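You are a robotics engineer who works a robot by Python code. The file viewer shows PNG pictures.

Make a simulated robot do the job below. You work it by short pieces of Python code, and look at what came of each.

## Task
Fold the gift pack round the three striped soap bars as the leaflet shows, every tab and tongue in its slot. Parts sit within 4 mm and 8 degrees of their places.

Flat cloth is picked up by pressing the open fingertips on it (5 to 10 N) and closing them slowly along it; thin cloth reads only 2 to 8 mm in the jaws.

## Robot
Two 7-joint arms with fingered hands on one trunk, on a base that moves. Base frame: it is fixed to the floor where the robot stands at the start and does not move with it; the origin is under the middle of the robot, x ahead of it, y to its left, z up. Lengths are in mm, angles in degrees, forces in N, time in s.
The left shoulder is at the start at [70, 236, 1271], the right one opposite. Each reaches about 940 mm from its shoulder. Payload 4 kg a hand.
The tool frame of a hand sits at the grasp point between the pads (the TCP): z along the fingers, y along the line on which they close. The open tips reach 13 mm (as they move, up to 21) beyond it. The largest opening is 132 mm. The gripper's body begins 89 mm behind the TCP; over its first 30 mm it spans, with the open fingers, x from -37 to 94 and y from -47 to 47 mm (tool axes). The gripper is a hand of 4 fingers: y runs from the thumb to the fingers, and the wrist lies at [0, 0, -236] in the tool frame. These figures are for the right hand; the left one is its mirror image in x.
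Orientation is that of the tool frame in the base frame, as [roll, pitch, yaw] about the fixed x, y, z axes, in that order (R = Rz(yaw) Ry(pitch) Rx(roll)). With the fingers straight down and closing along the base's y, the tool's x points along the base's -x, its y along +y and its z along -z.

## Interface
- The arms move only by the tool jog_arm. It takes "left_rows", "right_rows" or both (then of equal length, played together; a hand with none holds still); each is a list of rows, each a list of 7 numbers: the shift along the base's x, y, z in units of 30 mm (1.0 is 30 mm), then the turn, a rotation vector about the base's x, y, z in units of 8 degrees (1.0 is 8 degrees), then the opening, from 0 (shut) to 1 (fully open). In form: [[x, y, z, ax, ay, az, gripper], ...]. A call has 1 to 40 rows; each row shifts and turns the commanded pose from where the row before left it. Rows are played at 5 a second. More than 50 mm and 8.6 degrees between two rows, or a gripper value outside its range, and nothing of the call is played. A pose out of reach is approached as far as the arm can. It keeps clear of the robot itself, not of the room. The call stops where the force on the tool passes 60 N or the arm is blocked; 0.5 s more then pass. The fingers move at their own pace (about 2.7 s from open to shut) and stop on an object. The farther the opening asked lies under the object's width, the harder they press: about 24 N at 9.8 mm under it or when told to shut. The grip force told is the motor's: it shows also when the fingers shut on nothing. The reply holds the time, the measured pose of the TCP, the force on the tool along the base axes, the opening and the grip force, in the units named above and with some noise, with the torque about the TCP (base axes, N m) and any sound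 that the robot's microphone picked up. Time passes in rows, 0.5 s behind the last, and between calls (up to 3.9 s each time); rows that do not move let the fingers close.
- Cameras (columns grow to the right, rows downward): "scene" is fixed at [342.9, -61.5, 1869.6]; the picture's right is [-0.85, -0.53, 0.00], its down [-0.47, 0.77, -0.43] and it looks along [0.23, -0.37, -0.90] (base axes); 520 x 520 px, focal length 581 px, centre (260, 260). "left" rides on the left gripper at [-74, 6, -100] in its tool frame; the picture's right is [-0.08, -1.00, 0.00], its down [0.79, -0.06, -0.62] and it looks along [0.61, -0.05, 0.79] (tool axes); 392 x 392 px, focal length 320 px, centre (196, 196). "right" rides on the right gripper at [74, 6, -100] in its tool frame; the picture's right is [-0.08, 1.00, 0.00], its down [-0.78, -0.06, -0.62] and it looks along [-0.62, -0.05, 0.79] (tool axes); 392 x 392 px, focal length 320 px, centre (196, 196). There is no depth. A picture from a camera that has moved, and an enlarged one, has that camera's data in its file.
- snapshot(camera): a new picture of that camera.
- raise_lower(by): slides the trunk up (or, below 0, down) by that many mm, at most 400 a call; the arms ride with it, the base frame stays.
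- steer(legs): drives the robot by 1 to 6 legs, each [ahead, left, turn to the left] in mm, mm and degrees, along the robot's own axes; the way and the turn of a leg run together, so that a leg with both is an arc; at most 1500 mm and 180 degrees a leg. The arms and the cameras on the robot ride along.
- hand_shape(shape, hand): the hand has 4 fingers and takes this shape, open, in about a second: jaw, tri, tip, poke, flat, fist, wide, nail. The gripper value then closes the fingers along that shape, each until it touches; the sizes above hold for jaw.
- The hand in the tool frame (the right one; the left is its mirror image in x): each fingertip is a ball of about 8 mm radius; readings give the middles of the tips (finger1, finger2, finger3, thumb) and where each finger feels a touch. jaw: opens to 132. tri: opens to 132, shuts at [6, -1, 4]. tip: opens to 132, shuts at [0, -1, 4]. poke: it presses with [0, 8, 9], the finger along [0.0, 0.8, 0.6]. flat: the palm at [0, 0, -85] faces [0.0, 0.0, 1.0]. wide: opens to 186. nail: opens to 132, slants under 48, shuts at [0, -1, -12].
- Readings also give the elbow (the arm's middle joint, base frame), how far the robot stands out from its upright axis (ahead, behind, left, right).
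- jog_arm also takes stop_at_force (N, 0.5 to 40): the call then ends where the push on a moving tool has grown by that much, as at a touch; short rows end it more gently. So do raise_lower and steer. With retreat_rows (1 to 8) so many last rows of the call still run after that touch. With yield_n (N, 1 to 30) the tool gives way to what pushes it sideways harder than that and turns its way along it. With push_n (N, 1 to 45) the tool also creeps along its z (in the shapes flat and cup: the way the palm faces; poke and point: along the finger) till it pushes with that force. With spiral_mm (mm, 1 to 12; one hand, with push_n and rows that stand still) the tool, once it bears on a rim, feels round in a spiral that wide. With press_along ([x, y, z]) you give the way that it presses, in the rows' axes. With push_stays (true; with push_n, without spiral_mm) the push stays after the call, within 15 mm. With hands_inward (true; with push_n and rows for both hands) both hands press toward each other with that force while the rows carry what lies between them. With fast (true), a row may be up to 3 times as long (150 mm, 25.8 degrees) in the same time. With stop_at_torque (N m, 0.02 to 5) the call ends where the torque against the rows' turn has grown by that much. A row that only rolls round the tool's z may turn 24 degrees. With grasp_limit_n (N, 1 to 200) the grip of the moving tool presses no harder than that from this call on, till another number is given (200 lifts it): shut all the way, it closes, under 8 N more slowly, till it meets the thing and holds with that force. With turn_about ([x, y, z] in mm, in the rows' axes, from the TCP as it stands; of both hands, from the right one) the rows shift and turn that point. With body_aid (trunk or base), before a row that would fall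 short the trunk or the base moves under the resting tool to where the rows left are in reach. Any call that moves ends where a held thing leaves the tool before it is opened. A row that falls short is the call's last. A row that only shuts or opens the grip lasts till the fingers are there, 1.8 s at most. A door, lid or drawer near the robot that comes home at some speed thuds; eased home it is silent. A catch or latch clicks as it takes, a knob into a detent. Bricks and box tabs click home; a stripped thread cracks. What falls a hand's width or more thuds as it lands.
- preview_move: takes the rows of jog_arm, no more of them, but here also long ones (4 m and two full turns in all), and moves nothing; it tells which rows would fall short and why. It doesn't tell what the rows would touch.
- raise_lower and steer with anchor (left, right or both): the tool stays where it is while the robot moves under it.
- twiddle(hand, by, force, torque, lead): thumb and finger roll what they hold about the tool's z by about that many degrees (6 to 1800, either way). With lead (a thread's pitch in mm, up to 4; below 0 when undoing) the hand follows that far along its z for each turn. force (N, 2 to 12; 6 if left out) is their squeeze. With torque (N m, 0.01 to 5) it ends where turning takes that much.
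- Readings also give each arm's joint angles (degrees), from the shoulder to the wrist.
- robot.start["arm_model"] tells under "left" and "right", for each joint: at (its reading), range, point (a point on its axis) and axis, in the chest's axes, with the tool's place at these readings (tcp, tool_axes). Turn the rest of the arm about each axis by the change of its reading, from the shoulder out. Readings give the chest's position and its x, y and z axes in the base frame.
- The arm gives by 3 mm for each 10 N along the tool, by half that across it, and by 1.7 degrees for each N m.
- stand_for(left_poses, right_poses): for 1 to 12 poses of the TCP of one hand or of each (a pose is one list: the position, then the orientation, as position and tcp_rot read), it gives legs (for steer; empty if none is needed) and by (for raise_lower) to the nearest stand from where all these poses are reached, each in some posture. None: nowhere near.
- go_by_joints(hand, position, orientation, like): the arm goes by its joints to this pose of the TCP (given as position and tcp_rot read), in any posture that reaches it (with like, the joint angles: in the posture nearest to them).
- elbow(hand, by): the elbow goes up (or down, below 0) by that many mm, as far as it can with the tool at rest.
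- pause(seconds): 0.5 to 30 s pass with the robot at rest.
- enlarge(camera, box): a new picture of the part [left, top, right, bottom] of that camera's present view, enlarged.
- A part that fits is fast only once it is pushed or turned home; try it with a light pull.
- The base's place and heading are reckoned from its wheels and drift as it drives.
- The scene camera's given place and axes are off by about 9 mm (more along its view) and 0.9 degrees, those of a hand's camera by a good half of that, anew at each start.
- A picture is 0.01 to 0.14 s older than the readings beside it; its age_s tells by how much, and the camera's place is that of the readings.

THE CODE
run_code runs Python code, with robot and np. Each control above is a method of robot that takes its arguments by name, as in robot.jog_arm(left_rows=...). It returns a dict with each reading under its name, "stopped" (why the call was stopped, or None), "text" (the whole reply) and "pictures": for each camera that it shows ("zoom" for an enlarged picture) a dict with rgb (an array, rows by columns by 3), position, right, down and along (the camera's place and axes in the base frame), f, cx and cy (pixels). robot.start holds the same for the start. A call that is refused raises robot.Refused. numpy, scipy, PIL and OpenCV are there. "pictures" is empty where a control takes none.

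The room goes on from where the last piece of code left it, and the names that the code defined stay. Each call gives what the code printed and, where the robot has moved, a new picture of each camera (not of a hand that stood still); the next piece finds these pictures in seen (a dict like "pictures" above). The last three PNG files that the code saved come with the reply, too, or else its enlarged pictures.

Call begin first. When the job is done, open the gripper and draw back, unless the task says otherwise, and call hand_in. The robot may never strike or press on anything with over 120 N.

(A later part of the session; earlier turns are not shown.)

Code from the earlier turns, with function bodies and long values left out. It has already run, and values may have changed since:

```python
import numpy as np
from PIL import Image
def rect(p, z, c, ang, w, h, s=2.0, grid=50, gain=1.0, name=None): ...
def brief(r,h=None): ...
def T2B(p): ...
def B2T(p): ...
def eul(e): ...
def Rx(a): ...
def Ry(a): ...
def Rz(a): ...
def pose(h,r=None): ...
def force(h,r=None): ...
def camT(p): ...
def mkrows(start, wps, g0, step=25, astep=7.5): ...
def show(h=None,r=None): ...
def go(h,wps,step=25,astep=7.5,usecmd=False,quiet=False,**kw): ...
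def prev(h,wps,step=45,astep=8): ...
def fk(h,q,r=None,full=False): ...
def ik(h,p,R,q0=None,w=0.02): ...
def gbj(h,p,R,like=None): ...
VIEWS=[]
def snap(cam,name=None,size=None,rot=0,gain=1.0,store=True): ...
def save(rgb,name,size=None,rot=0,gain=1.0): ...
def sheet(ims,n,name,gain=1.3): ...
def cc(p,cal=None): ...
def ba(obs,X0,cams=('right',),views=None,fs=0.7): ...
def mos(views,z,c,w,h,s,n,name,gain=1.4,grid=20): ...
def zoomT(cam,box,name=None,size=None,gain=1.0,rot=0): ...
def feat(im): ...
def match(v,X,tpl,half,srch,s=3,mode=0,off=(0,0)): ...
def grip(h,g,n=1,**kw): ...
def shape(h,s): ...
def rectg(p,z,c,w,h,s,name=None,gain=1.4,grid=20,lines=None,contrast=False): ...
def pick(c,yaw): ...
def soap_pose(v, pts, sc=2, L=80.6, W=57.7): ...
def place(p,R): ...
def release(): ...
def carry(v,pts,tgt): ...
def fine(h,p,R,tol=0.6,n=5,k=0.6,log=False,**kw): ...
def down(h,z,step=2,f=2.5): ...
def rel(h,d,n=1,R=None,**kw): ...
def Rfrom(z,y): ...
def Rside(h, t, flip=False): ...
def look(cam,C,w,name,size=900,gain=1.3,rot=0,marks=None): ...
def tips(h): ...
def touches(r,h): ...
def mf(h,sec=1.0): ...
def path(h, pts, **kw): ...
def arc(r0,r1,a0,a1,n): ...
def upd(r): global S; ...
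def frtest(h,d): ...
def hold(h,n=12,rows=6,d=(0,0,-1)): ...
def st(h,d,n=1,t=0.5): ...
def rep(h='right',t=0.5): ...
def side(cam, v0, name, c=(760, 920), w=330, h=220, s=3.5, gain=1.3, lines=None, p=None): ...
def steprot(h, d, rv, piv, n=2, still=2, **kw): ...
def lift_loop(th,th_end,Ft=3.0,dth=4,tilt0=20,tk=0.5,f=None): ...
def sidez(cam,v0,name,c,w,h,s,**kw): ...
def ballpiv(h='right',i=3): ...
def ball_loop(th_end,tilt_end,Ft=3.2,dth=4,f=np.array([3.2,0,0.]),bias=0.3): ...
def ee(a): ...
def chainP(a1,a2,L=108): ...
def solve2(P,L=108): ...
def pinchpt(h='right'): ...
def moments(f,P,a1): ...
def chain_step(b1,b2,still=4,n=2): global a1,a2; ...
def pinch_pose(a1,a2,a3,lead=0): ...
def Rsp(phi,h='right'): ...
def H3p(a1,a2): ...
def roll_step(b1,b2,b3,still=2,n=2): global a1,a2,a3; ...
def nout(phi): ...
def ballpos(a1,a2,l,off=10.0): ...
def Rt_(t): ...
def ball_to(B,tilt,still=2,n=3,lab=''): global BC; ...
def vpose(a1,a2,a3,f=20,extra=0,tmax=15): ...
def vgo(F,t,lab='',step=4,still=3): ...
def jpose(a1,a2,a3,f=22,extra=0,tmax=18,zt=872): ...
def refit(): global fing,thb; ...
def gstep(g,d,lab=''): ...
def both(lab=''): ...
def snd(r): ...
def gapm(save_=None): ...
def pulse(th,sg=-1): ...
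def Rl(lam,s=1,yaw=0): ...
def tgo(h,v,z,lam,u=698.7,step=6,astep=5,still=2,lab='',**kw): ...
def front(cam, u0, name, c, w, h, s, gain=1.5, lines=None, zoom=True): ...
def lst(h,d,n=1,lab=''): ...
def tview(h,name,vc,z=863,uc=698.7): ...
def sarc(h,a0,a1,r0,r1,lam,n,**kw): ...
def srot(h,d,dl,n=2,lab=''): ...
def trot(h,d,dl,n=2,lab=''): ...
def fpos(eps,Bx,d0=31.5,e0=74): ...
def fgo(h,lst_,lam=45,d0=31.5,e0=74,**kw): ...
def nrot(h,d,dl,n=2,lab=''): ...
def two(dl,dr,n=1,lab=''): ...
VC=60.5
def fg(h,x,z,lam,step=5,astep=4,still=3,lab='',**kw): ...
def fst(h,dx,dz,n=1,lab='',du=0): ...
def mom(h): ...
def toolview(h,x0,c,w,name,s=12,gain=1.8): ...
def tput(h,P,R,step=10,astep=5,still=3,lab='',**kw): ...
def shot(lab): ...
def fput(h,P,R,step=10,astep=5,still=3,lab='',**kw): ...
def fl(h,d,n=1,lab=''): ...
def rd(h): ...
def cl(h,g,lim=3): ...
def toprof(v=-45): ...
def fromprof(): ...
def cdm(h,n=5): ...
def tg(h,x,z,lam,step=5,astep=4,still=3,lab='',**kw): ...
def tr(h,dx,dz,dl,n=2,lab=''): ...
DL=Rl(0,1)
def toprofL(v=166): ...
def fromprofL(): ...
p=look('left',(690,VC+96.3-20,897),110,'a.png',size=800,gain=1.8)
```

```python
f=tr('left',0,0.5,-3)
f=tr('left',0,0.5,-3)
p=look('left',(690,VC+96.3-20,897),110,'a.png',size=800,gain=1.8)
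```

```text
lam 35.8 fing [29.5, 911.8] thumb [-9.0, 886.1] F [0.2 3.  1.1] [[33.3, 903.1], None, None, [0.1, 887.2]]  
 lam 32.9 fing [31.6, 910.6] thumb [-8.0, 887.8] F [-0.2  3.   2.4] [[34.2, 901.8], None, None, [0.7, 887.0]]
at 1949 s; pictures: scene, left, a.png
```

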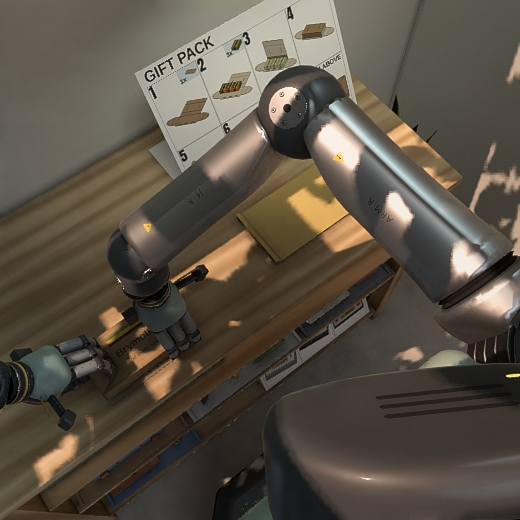

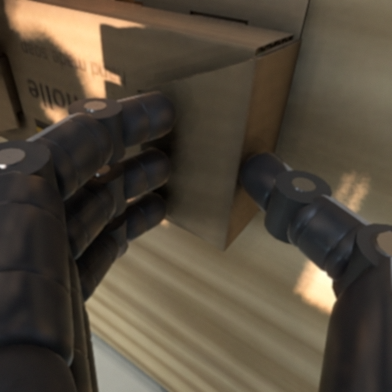

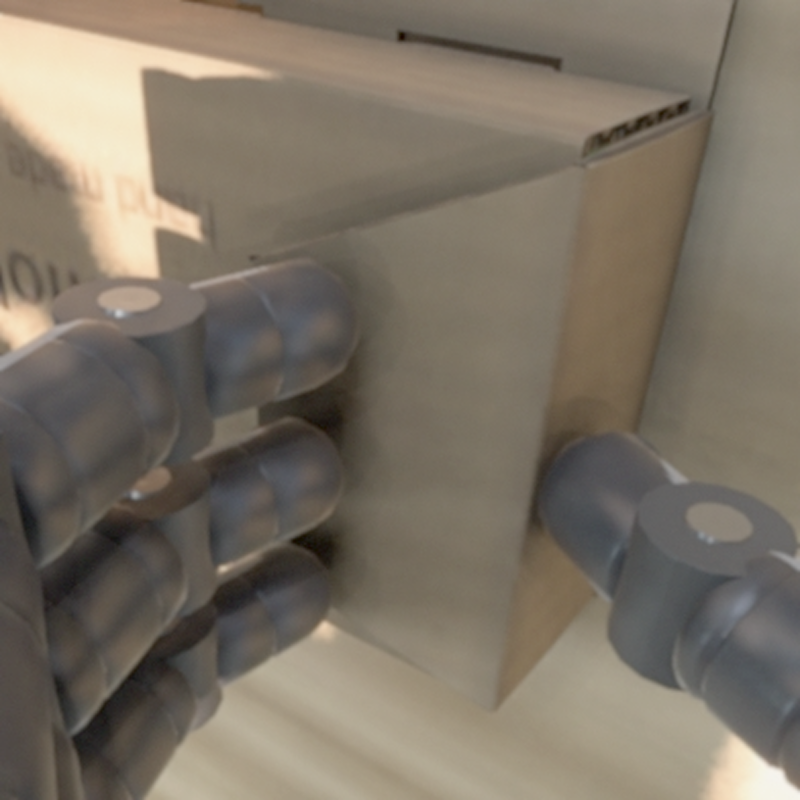

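```python
f=tr('left',0,0.3,-2.5)
r=upd(robot.pause(seconds=1.5));print(B2T(r['left_mean force']).round(1),touches(r,'left'))
p=look('left',(690,VC+96.3-20,897),110,'a.png',size=800,gain=1.8)
```

```text
lam 30.7 fing [32.4, 909.6] thumb [-7.9, 887.7] F [1.  2.3 1.6] [[34.4, 900.5], None, [38.1, 901.6], [-0.0, 887.7]]  
[1.1 2.5 1.8] [[684.4, 122.3, 900.1], None, [730.6, 118.6, 901.2], [704.0, 156.3, 887.5]]
at 1952 s; pictures: scene, a.png
```

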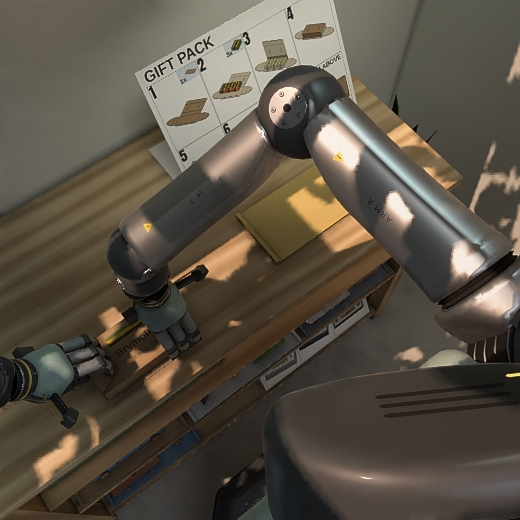

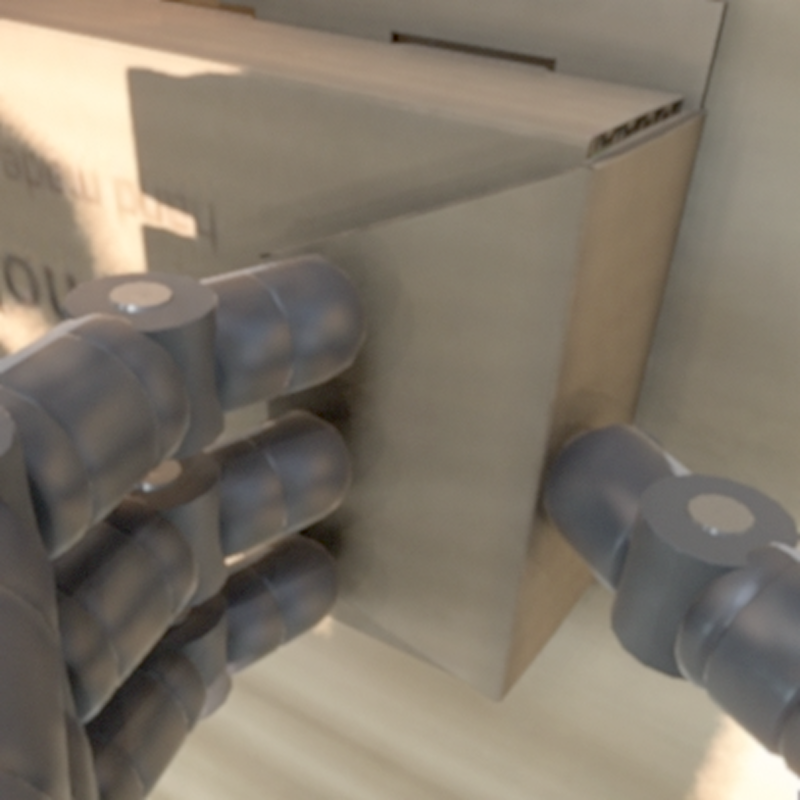

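```python
for i in range(5):
    f=fst('left',-1.6,-0.1)
    if tips('left')[3][1]>VC+96.3+12.5: break
p=look('left',(690,VC+96.3-20,897),110,'a.png',size=800,gain=1.8)
```

```text
fing [32.4, 909.3] thumb [-8.1, 887.2] F [1.  2.1 1.7] [[34.7, 900.7], None, [38.1, 900.3], [0.6, 886.0]] 
 fing [30.3, 907.1] thumb [-9.4, 885.7] F [-0.5  0.7  1.4] [[32.7, 898.8], None, None, [-0.9, 884.4]] 
 fing [29.4, 908.6] thumb [-11.4, 886.4] F [0.1 0.2 1.1] [None, None, [33.9, 899.1], None] 
 fing [27.1, 907.6] thumb [-14.3, 885.6] F [-0.1  0.5  0.6] [[31.1, 898.5], None, None, None]
at 1957 s; pictures: scene, left, a.png
```

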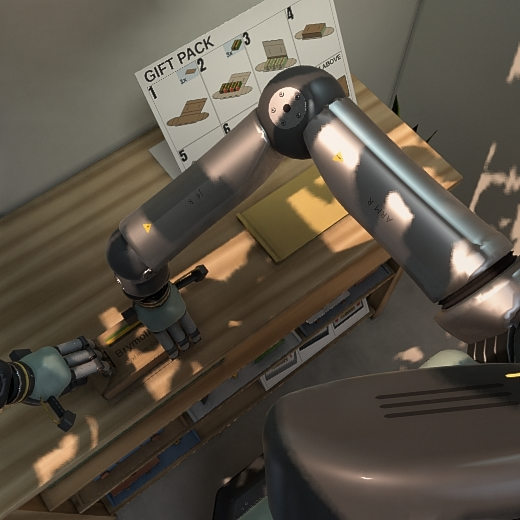

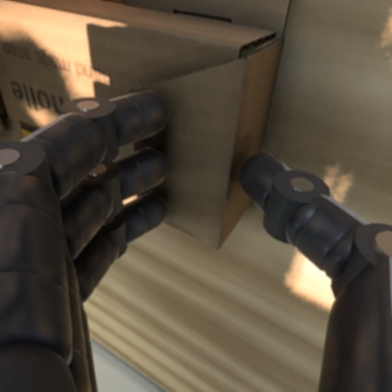

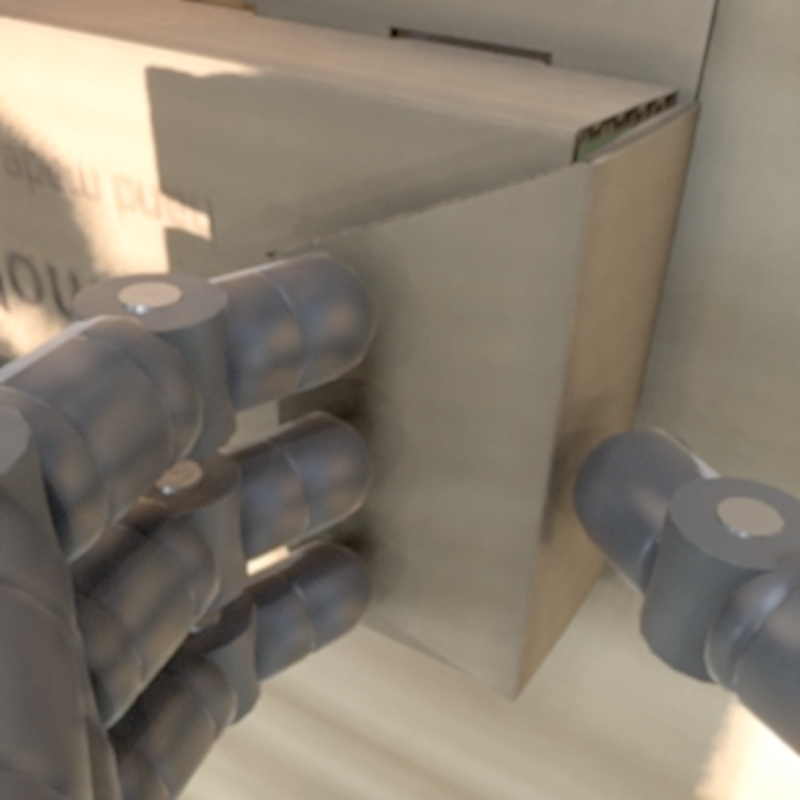

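```python
r=upd(robot.pause(seconds=3))
for i in range(5):
    f=fst('left',1.6,0.2)
    if f[1]>1.6: break
f=tr('left',0,0,13,n=4)
f=fst('left',-24,2,n=5)
f=fst('left',0,55,n=4)
r=toprofL(175)
p=front('left',657.7,'a.png',(146,888),90,80,8)
p=front('left',688.5,'b.png',(135,912),40,30,22);print(p['position'])
```

```text
fing [27.5, 907.9] thumb [-13.8, 885.9] F [-0.   0.7  1.3] [None, None, [31.4, 899.1], None] 
 fing [31.4, 909.2] thumb [-10.0, 887.2] F [-0.7  0.7  1. ] [None, None, [35.9, 900.1], [-1.5, 885.8]] 
 fing [32.5, 910.1] thumb [-9.3, 886.5] F [0.2 0.9 0.4] [None, None, [37.3, 900.8], [-0.6, 888.1]] 
 fing [33.0, 910.1] thumb [-10.1, 887.8] F [0.1 2.4 0.8] [[37.5, 901.3], None, None, [-1.6, 887.4]] 
 lam 43.3 fing [26.1, 916.3] thumb [-8.4, 885.5] F [-0.1  2.3 -0.7] [None, None, None, [-0.5, 886.0]]  
 fing [4.7, 920.2] thumb [-31.2, 889.4] F [-0.2 -0.   0.1] [None, None, [9.6, 912.5], None] 
 fing [5.7, 974.9] thumb [-30.2, 944.1] F [ 0.3 -0.2  0.1] [] 
[482.91322033 169.75151837 937.08853639]
at 1973 s; pictures: scene, left, a.png, b.png
```

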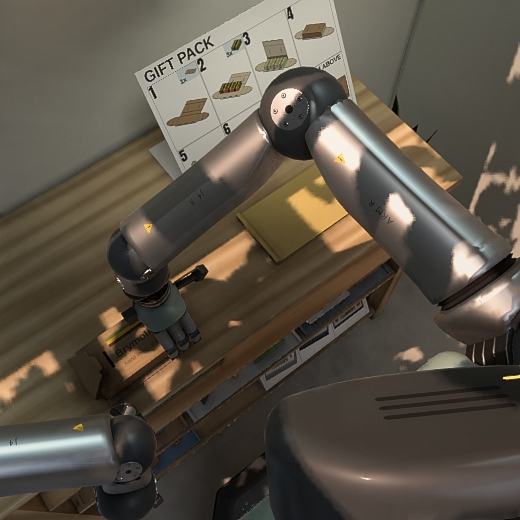

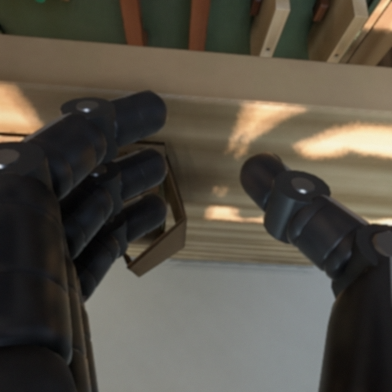

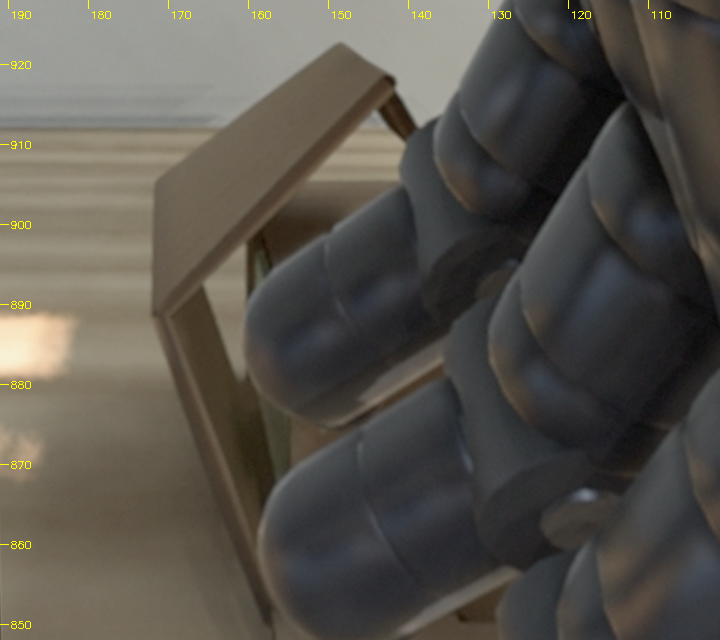

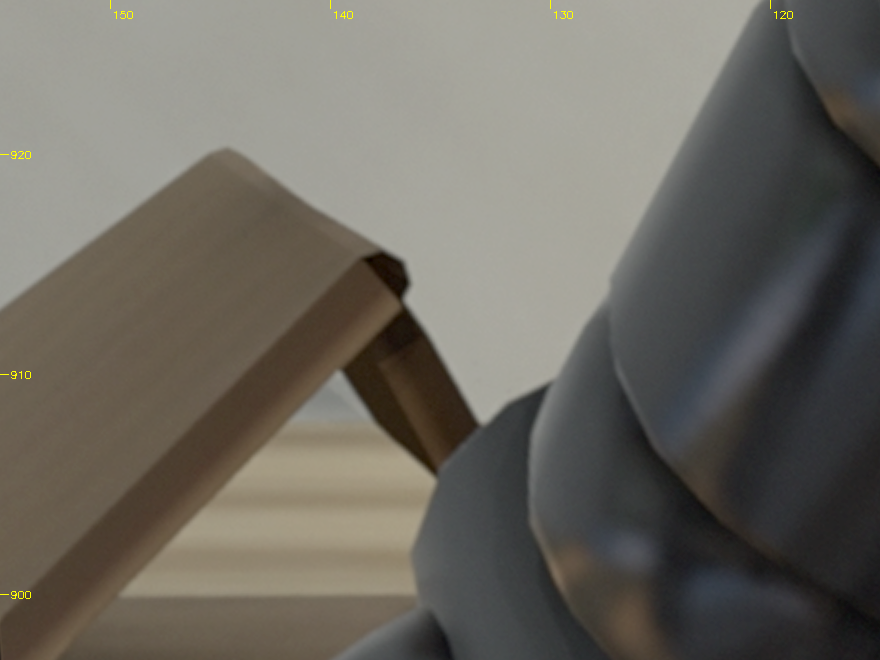

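```python
r=grip('left',0.55,1)
r=go('left',[((602,164,890),Ry(-32)@DL),(None,None,None,4)],step=8,quiet=True)
p=front('left',657.7,'a.png',(146,888),90,80,8)
p=front('left',688.5,'b.png',(135,912),40,30,22);print(p['position'])
```

```text
[484.70414488 158.67944769 936.88657631]
at 1976 s; pictures: scene, left, a.png, b.png
```

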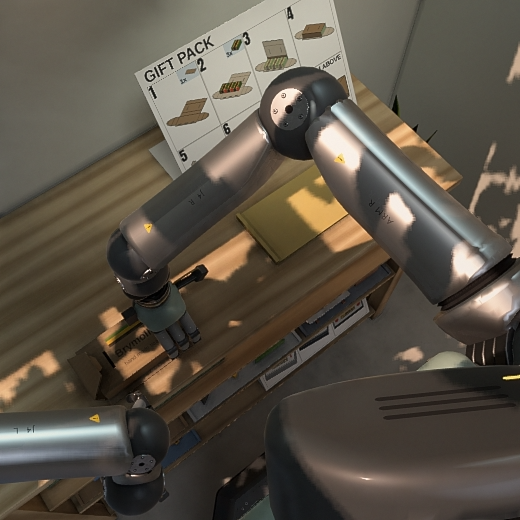

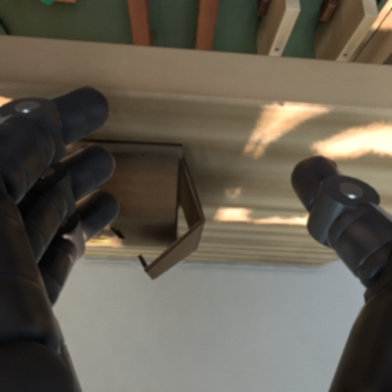

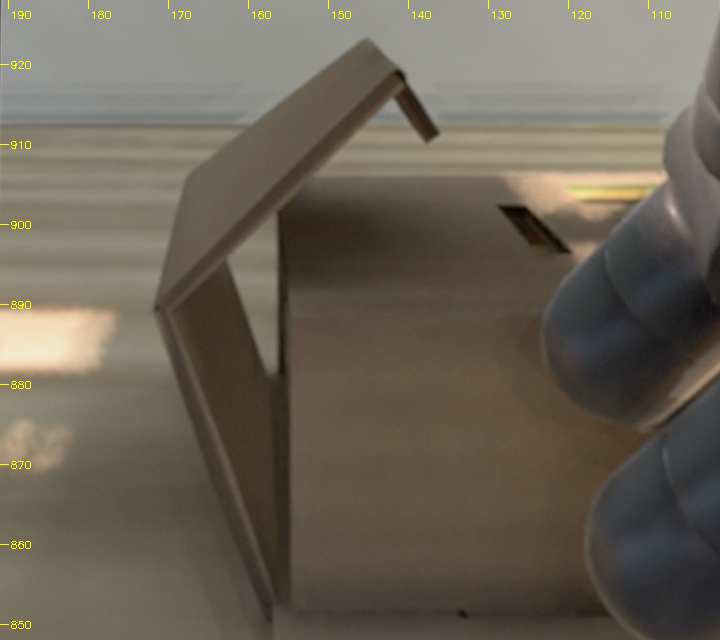

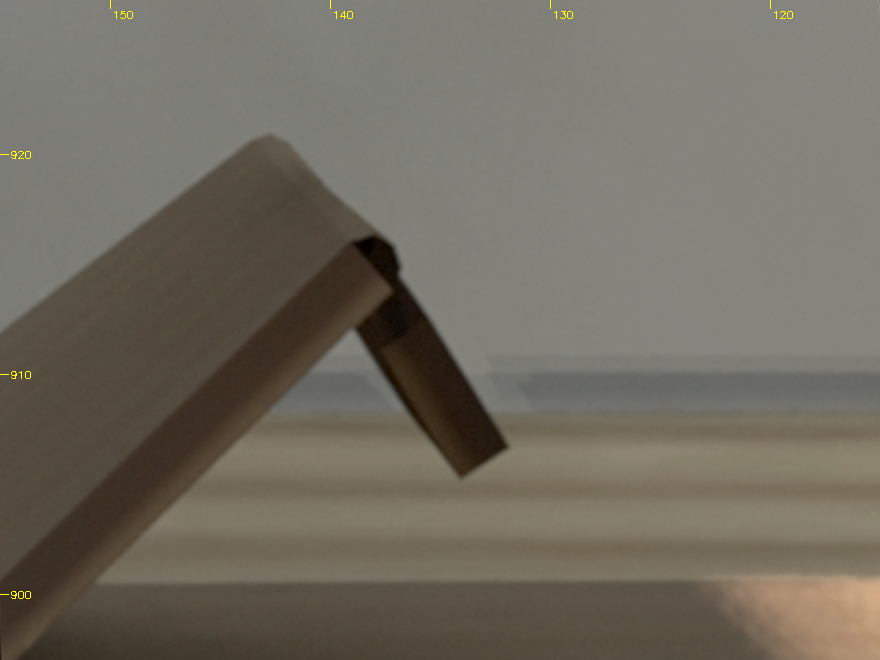

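```python
r=fromprofL()
r=go('left',[((700,175,980),Rl(46,1),0.22),(None,None,None,6)],step=15,astep=6,quiet=True,grasp_limit_n=200);r=upd(robot.pause(seconds=1.0));rd('left')
f=tg('left',-36,920,46,step=10)
f=tg('left',-34,887,46,step=6)
f=tg('left',-22,887,43)
f=tg('left',-13,887,40)
for i in range(7):
    f=fst('left',1.6,0)
    if f[1]>2.5: break
f=tr('left',0,0.3,-3)
f=tr('left',0,0.3,-3)
f=tr('left',0,0.3,-2)
p=look('left',(690,VC+96.3-20,897),110,'a.png',size=800,gain=1.8)
```

```text
fing [-1.3, 954.4] thumb [-36.5, 921.3] F [-0.1 -0.2 -0.1] []   
 fing [0.7, 920.0] thumb [-34.4, 886.9] F [ 0.2 -0.2  0. ] []   
 fing [16.5, 918.9] thumb [-20.2, 887.5] F [ 0.1 -0.  -0.2] [None, [22.9, 910.4], None, None]   
 fing [23.0, 915.1] thumb [-13.1, 886.1] F [-0.1  0.7  0. ] [None, None, None, [-5.3, 887.0]]   
 fing [25.9, 916.3] thumb [-10.2, 887.3] F [-0.7  1.5 -0.1] [None, None, None, [-2.6, 887.2]] 
 fing [26.3, 915.6] thumb [-11.1, 884.7] F [-0.6  1.6 -0.3] [None, None, None, [-2.3, 885.6]] 
 fing [26.6, 916.5] thumb [-8.8, 887.4] F [0.7 1.6 0.2] [None, None, None, [-1.7, 886.6]] 
 fing [27.9, 916.1] thumb [-9.6, 885.2] F [0.1 2.9 0.3] [None, None, None, [-0.9, 886.2]] 
 lam 36.7 fing [30.4, 915.2] thumb [-7.2, 887.3] F [0.2 4.  0.5] [None, None, None, [-0.4, 888.3]]  
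 lam 34.2 fing [33.2, 912.5] thumb [-6.8, 887.9] F [0.1 3.  0.7] [None, [37.6, 903.2], None, [1.3, 886.9]]  
 lam 31.9 fing [34.1, 911.5] thumb [-6.9, 888.6] F [-0.8  2.6  0.9] [None, None, None, [1.6, 887.6]]
at 1997 s; pictures: scene, left, a.png
```

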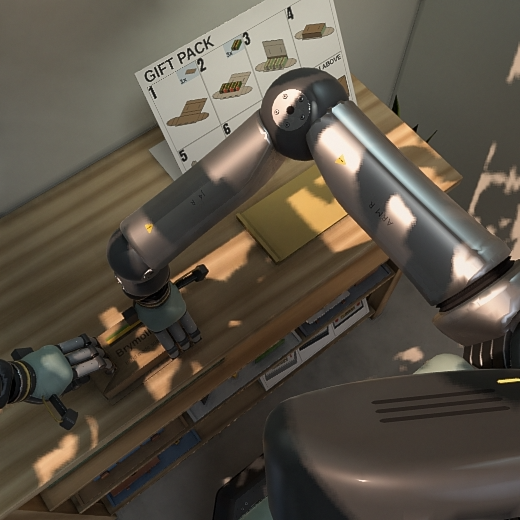

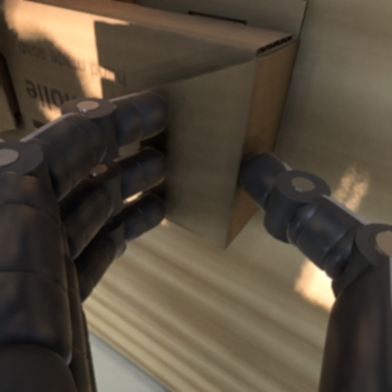

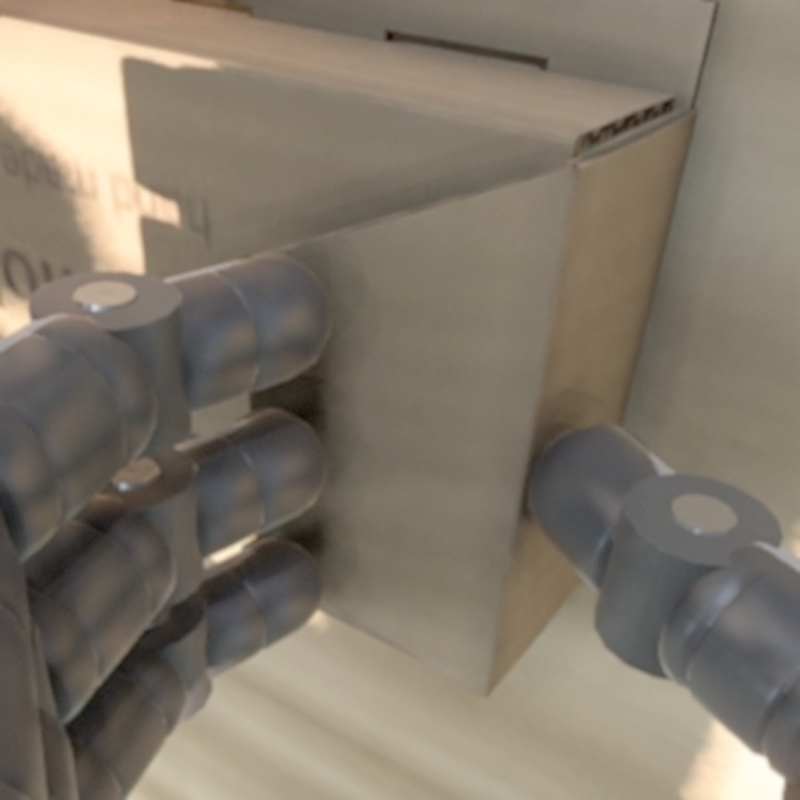

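```python
for i in range(5):
    f=fst('left',-1.7,-0.4)
    if tips('left')[3][1]>VC+96.3+12.5: break
p=look('left',(690,VC+96.3-20,897),110,'b.png',size=700,gain=1.8)
r=upd(robot.pause(seconds=2))
for i in range(6):
    f=fst('left',1.6,0)
    if f[1]>2.8: break
p=look('left',(690,VC+96.3-20,897),110,'a.png',size=700,gain=1.8)
```

```text
fing [33.4, 911.1] thumb [-6.6, 886.9] F [-0.9  2.   1.7] [None, [38.1, 902.1], None, [1.5, 887.1]] 
 fing [30.7, 911.4] thumb [-9.3, 887.2] F [-0.   0.9  1.3] [None, [34.1, 902.4], None, [-0.1, 887.8]] 
 fing [28.9, 909.7] thumb [-10.9, 885.9] F [-0.4  0.2  0.7] [None, [31.9, 901.7], None, None] 
 fing [27.1, 909.5] thumb [-12.8, 886.5] F [ 0.1 -0.   0.9] [None, [31.6, 901.9], None, None] 
 fing [27.5, 909.0] thumb [-12.0, 885.2] F [0.3 0.3 0.9] [None, [33.1, 900.4], None, None] 
 fing [29.7, 908.3] thumb [-10.8, 884.1] F [0.2 1.  0.8] [None, [34.6, 900.9], None, None] 
 fing [31.7, 908.6] thumb [-8.9, 884.4] F [0.2 1.2 0.6] [None, [36.5, 900.2], None, [-1.0, 884.7]] 
 fing [32.6, 908.5] thumb [-8.0, 884.8] F [0.9 2.5 0.1] [None, [35.9, 900.0], None, [-0.3, 884.6]] 
 fing [34.9, 911.4] thumb [-6.5, 886.4] F [-0.2  4.6  0.5] [None, [38.0, 902.8], None, [1.6, 886.1]]
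at 2010 s; pictures: scene, b.png, a.png
```

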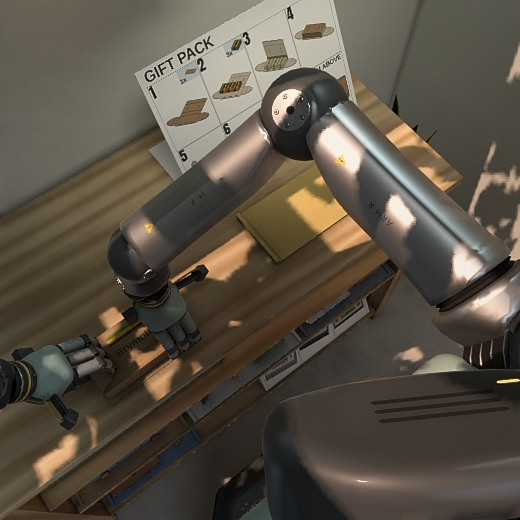

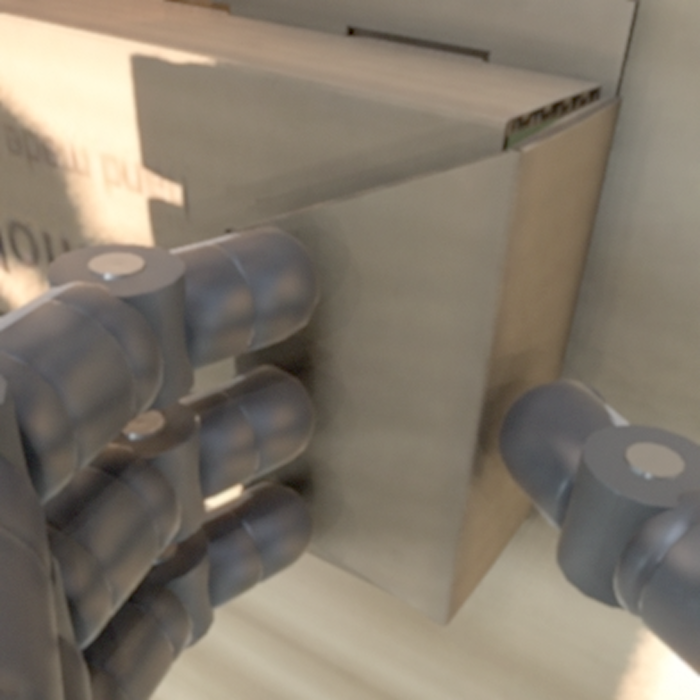

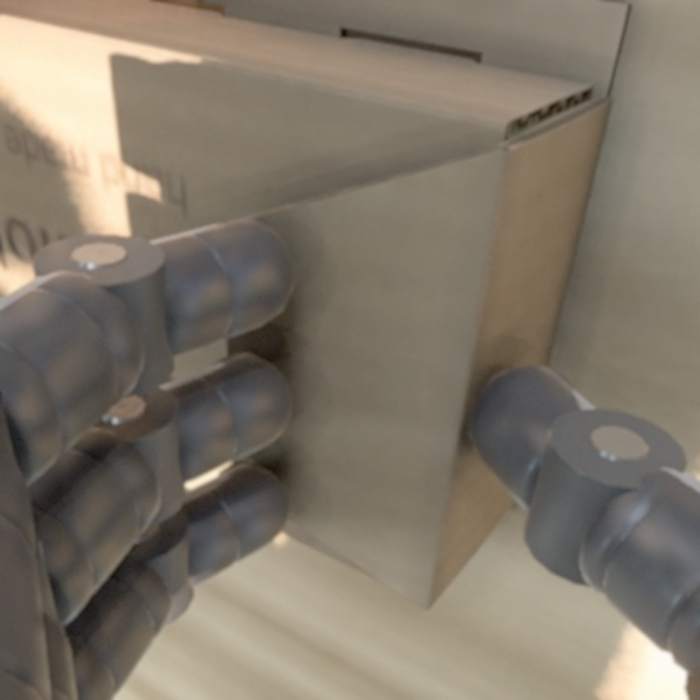

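```python
for i in range(4):
    f=fst('left',-0.3 if i==0 else 0,-1.4)
    if tips('left')[1][2]<908.3 or f[2]>4.5: break
p=look('left',(690,VC+96.3-20,897),110,'a.png',size=700,gain=1.8)
```

```text
fing [34.1, 906.2] thumb [-8.1, 883.9] F [-1.1  5.2  1.7] [None, [38.7, 898.5], None, [0.1, 883.9]]
at 2011 s; pictures: scene, a.png
```

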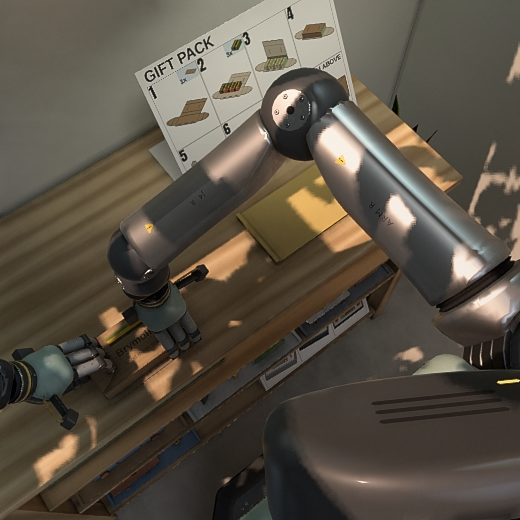

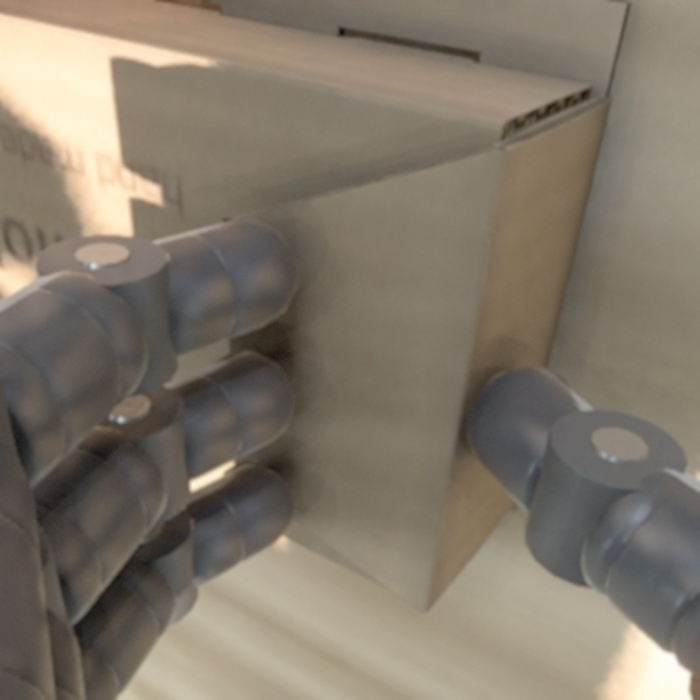

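```python
r=rel('left',(0,0.3,-6),1);print(snd(r),r['stopped'])
f=fst('left',0,0)
for i in range(5):
    if f[2]>9 and tips('left')[1][2]<903.5: break
    if f[2]>13: break
    f=fst('left',0,-1.5)
p=look('left',(690,VC+96.3-20,897),110,'a.png',size=800,gain=1.8)
```

```text
['heard: click'] None
 fing [32.6, 902.9] thumb [-7.2, 879.9] F [-1.1  5.6  6.9] [[37.1, 894.9], [36.7, 894.7], None, [-0.0, 879.6]] 
 fing [33.7, 903.6] thumb [-7.7, 880.5] F [-0.   3.5  5.1] [[38.2, 895.5], None, None, [-0.2, 879.1]] 
 fing [34.3, 901.0] thumb [-7.0, 878.5] F [0.8 5.2 6.3] [[37.7, 893.3], None, None, [2.2, 878.2]] 
 fing [34.5, 900.6] thumb [-5.4, 878.0] F [ 0.3  6.  11.2] [[38.5, 893.0], [37.7, 893.5], [38.3, 892.8], [1.8, 878.0]]
at 2017 s; pictures: scene, left, a.png
```

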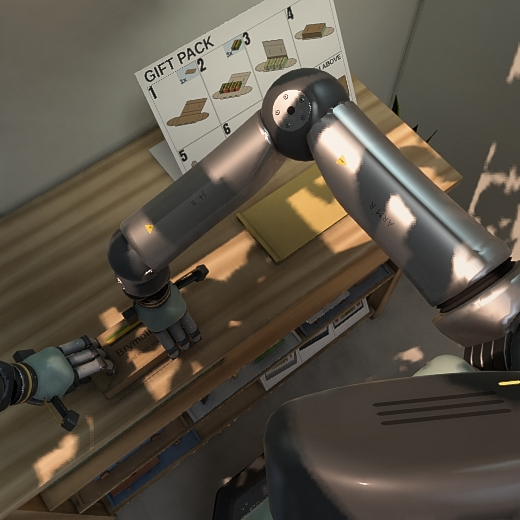

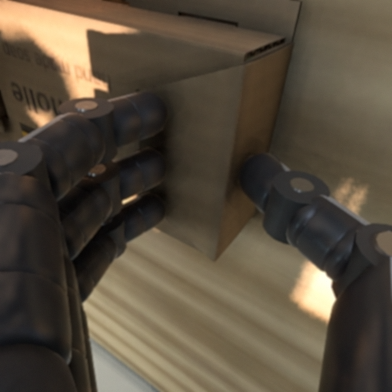

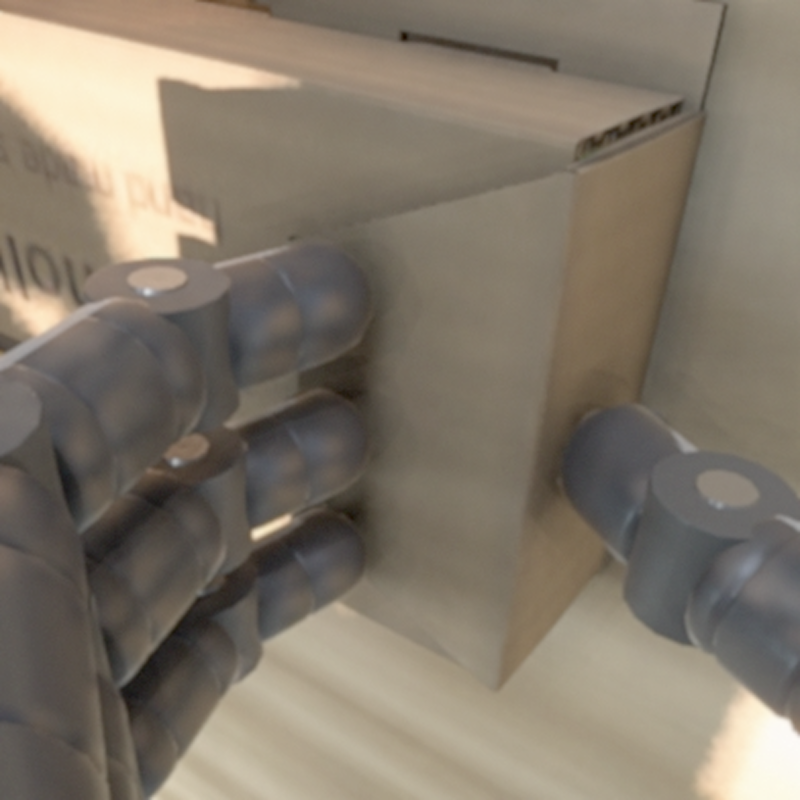

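```python
r=upd(robot.pause(seconds=3))
f=fst('left',-1.5,2)
f=tr('left',0,0,12,n=4)
f=fst('left',-14,0,n=4)
f=fst('left',0,60,n=4)
r=grip('left',0.55,1)
r=toprofL(154)
p=front('left',657.7,'a.png',(140,880),80,70,11)
p=front('left',688.5,'b.png',(121,895),40,24,22)
```

```text
fing [34.3, 900.7] thumb [-5.7, 878.2] F [-0.4  4.7  7.6] [[38.4, 892.4], [39.1, 892.7], [37.4, 893.2], [2.3, 878.0]] 
 lam 39.2 fing [29.7, 904.1] thumb [-6.4, 875.5] F [-0.5  2.5  1. ] [None, None, None, [0.6, 874.3]] stopped in row 4 (left hand): the held thing left the tool; the commanded pose is now the measured one 
 fing [15.6, 903.9] thumb [-20.8, 876.2] F [-0.1  0.1  0.1] [] 
 fing [15.6, 963.2] thumb [-20.8, 935.5] F [ 0.2  0.  -0.1] []
at 2030 s; pictures: scene, left, a.png, b.png
```

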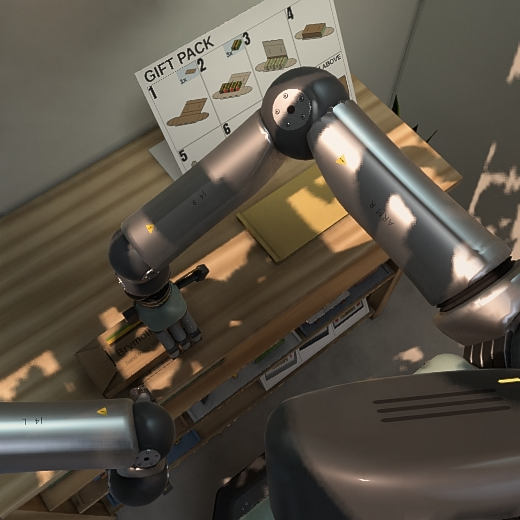

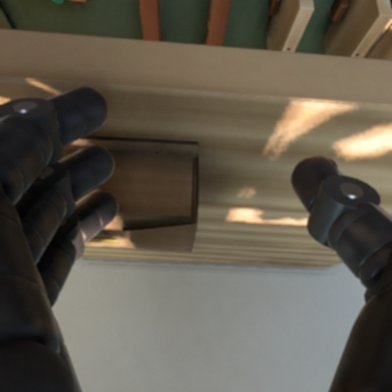

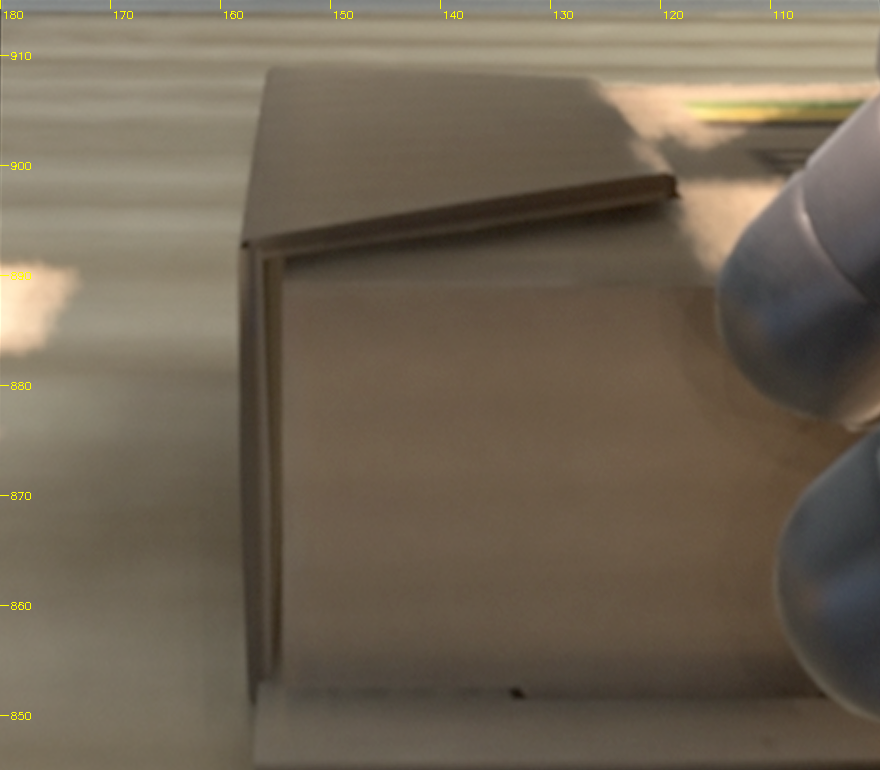

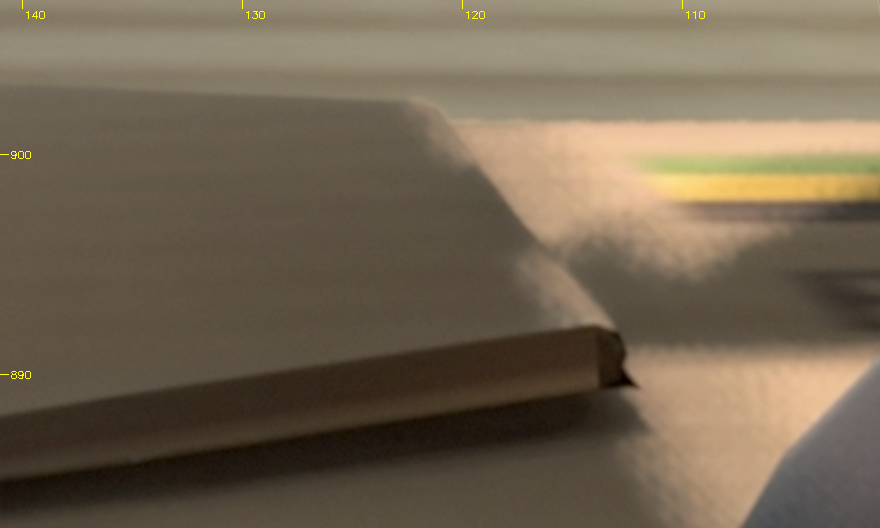

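```python
import types,os
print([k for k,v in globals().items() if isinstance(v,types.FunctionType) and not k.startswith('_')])
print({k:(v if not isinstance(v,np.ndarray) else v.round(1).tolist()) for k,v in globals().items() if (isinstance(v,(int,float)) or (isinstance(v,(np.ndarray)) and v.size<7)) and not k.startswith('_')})
print(len(VIEWS),sorted(os.listdir('.')))
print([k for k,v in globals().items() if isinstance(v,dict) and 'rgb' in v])
```

```text
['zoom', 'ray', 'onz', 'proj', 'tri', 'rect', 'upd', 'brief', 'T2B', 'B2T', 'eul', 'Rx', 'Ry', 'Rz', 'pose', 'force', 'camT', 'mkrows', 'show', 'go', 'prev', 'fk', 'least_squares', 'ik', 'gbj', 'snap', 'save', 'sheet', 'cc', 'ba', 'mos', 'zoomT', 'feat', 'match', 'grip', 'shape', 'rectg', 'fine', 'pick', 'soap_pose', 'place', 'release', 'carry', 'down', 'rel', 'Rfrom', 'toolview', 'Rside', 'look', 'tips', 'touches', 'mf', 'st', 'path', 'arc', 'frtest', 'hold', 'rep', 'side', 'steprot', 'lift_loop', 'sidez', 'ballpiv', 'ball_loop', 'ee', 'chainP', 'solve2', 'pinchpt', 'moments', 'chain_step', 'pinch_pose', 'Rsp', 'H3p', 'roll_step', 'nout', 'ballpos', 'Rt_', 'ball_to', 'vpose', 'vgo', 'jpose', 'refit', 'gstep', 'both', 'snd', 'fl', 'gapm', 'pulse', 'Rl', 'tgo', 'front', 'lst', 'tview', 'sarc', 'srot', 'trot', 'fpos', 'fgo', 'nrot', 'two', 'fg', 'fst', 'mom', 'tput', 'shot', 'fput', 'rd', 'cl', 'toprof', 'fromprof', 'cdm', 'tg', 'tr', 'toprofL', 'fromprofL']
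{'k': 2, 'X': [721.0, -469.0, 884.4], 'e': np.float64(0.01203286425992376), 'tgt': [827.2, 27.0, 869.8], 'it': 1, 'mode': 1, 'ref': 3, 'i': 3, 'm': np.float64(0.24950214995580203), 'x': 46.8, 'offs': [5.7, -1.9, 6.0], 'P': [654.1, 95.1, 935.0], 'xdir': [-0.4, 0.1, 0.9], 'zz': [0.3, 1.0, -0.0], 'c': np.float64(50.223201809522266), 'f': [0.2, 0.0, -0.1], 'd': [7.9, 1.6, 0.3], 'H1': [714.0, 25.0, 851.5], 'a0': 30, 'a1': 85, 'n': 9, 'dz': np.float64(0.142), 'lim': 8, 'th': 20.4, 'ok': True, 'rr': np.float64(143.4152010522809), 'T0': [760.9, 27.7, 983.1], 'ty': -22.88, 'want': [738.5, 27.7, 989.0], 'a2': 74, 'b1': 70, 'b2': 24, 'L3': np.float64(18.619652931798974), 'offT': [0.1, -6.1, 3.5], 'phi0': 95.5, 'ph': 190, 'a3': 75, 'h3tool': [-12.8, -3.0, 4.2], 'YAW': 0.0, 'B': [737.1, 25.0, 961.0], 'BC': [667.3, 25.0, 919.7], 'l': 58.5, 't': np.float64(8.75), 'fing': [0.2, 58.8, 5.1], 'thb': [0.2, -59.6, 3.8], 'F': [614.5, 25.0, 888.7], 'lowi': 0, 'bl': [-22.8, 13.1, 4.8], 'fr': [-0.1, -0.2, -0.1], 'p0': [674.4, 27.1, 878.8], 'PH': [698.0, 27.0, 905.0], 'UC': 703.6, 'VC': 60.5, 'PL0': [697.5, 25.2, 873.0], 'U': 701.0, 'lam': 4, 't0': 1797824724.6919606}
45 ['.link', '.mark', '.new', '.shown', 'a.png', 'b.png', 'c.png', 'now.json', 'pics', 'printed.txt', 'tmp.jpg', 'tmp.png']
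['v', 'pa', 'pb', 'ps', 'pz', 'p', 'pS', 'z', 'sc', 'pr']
at 2030 s; pictures: none, as the robot has not moved
```

```python
L=sorted(os.listdir('pics'))
import json,glob
Z=sorted([(int(f.split('_')[0]),f) for f in L if f.endswith('zoom.json')])
print(json.load(open('pics/'+Z[-1][1])))
for n,f in Z[-75:]:
    j=json.load(open('pics/'+f));print(n,B2T(np.array(j['position'])).round(0),B2T(np.array(j['along'])).round(2),end=' | ')
```

```text
{'position': [511.7, -26.2, 936.8], 'right': [0.281, 0.9589, -0.0382], 'down': [0.3455, -0.0639, 0.9362], 'along': [0.8954, -0.2763, -0.3492], 'f': 1839.1, 'cx': 549.5, 'cy': -37.3, 'age_s': 0.03}
1924 [563. -49. 965.] [ 0.53  0.51 -0.68] | 1928 [563. -49. 964.] [ 0.53  0.51 -0.68] | 1932 [563. -48. 962.] [ 0.53  0.51 -0.67] | 1936 [563. -47. 962.] [ 0.53  0.51 -0.67] | 1940 [562. -47. 961.] [ 0.53  0.51 -0.67] | 1944 [562. -48. 961.] [ 0.53  0.51 -0.67] | 1948 [562. -49. 960.] [ 0.53  0.51 -0.67] | 1952 [561. -49. 959.] [ 0.54  0.51 -0.67] | 1961 [ 620.  -46. 1011.] [ 0.54  0.62 -0.57] | 1963 [ 620.  -46. 1011.] [ 0.54  0.62 -0.57] | 1980 [604. -47. 999.] [ 0.64  0.61 -0.47] | 1991 [604. -47. 993.] [ 0.64  0.61 -0.47] | 2004 [613. -48. 993.] [ 0.64  0.61 -0.47] | 2015 [615. -49. 998.] [ 0.64  0.61 -0.46] | 2021 [485. -42. 937.] [ 0.94 -0.05 -0.35] | 2024 [485. -42. 937.] [ 0.94 -0.05 -0.35] | 2026 [485. -42. 937.] [ 0.94 -0.05 -0.35] | 2033 [631. -58. 998.] [ 0.61  0.2  -0.76] | 2042 [632. -58. 997.] [ 0.62  0.2  -0.76] | 2051 [ 631.  -59. 1002.] [ 0.61  0.2  -0.76] | 2055 [ 631.  -59. 1002.] [ 0.61  0.2  -0.76] | 2061 [631. -66. 994.] [ 0.62  0.26 -0.74] | 2065 [631. -66. 994.] [ 0.62  0.26 -0.74] | 2070 [631. -66. 994.] [ 0.62  0.26 -0.74] | 2081 [486. -41. 934.] [ 0.94 -0.05 -0.35] | 2083 [486. -41. 934.] [ 0.94 -0.05 -0.35] | 2093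 [630. -65. 995.] [ 0.62  0.26 -0.74] | 2100 [630. -65. 995.] [ 0.62  0.26 -0.74] | 2104 [630. -65. 994.] [ 0.62  0.26 -0.74] | 2124 [487. -41. 938.] [ 0.94 -0.04 -0.34] | 2126 [487. -41. 938.] [ 0.94 -0.04 -0.34] | 2136 [629. -87. 988.] [ 0.62  0.44 -0.65] | 2147 [631. -84. 988.] [ 0.62  0.44 -0.65] | 2152 [631. -73. 990.] [ 0.62  0.37 -0.69] | 2155 [630. -68. 993.] [ 0.62  0.34 -0.71] | 2166 [629. -72. 990.] [ 0.62  0.34 -0.71] | 2182 [488. -41. 935.] [ 0.94 -0.04 -0.34] | 2184 [488. -41. 935.] [ 0.94 -0.04 -0.34] | 2208 [630. -68. 991.] [ 0.61  0.35 -0.71] | 2220 [630. -69. 985.] [ 0.61  0.35 -0.71] | 2233 [486. -30. 935.] [ 0.94 -0.05 -0.34] | 2235 [486. -30. 935.] [ 0.94 -0.05 -0.34] | 2239 [ 343.   59. 1870.] [ 0.34 -0.27 -0.9 ] | 2251 [699. -75. 975.] [ 0.04  0.62 -0.79] | 2257 [486. 162. 936.] [ 0.94  0.05 -0.34] | 2259 [486. 162. 936.] [ 0.94  0.05 -0.34] | 2270 [629. 193. 995.] [ 0.62 -0.31 -0.72] | 2277 [629. 195. 995.] [ 0.62 -0.31 -0.72] | 2281 [629. 195. 995.] [ 0.62 -0.31 -0.72] | 2291 [630. 205. 994.] [ 0.62 -0.39 -0.68] | 2300 [629. 191. 997.] [ 0.62 -0.3  -0.73] | 2307 [629. 190. 994.] [ 0.62 -0.3  -0.73] | 2313 [629. 190. 994.] [ 0.62 -0.3  -0.73] | 2320 [486. 158. 937.] [ 0.94  0.05 -0.34] | 2322 [486. 158. 937.] [ 0.94  0.05 -0.34] | 2334 [631. 203. 996.] [ 0.62 -0.36 -0.7 ] | 2343 [630. 187. 998.] [ 0.61 -0.26 -0.75] | 2351 [629. 187. 996.] [ 0.61 -0.26 -0.75] | 2360 [485. 157. 935.] [ 0.94  0.05 -0.33] | 2362 [485. 157. 935.] [ 0.94  0.05 -0.33] | 2384 [631. 206. 986.] [ 0.61 -0.45 -0.64] | 2389 [630. 196. 991.] [ 0.61 -0.39 -0.69] | 2394 [630. 191. 991.] [ 0.61 -0.36 -0.71] | 2405 [631. 196. 990.] [ 0.62 -0.36 -0.7 ] | 2423 [483. 170. 936.] [ 0.94  0.05 -0.34] | 2425 [483. 170. 936.] [ 0.94  0.05 -0.34] | 2430 [485. 159. 935.] [ 0.94  0.05 -0.34]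 | 2432 [485. 159. 935.] [ 0.94  0.05 -0.34] | 2453 [630. 192. 991.] [ 0.62 -0.37 -0.69] | 2464 [629. 199. 991.] [ 0.62 -0.37 -0.69] | 2477 [631. 192. 989.] [ 0.62 -0.37 -0.69] | 2482 [630. 192. 988.] [ 0.62 -0.37 -0.69] | 2494 [632. 194. 982.] [ 0.62 -0.38 -0.69] | 2507 [490. 150. 937.] [ 0.94  0.05 -0.35] | 2509 [490. 150. 937.] [ 0.94  0.05 -0.35] |
at 2030 s; pictures: none, as the robot has not moved
```

```python
def loadpic(n):
    j=json.load(open('pics/%d_zoom.json'%n));j={k:(np.array(v) if isinstance(v,list) else v) for k,v in j.items()}
    j['rgb']=np.array(Image.open('pics/%d_zoom.png'%n).convert('RGB'));return j
out=[]
for n,cam,vc in [(2033,'right',VC-96.3+6),(2051,'right',VC-96.3+6),(2270,'left',VC+96.3-6),(2343,'left',VC+96.3-6)]:
    p=camT(loadpic(n));p['cam']=cam
    out.append(rectg(p,852.8,(662,vc),30,44,16,None,gain=2.2,grid=5))
Image.fromarray(np.hstack(out)).save('a.png')
```

```text
at 2030 s; pictures: a.png
```

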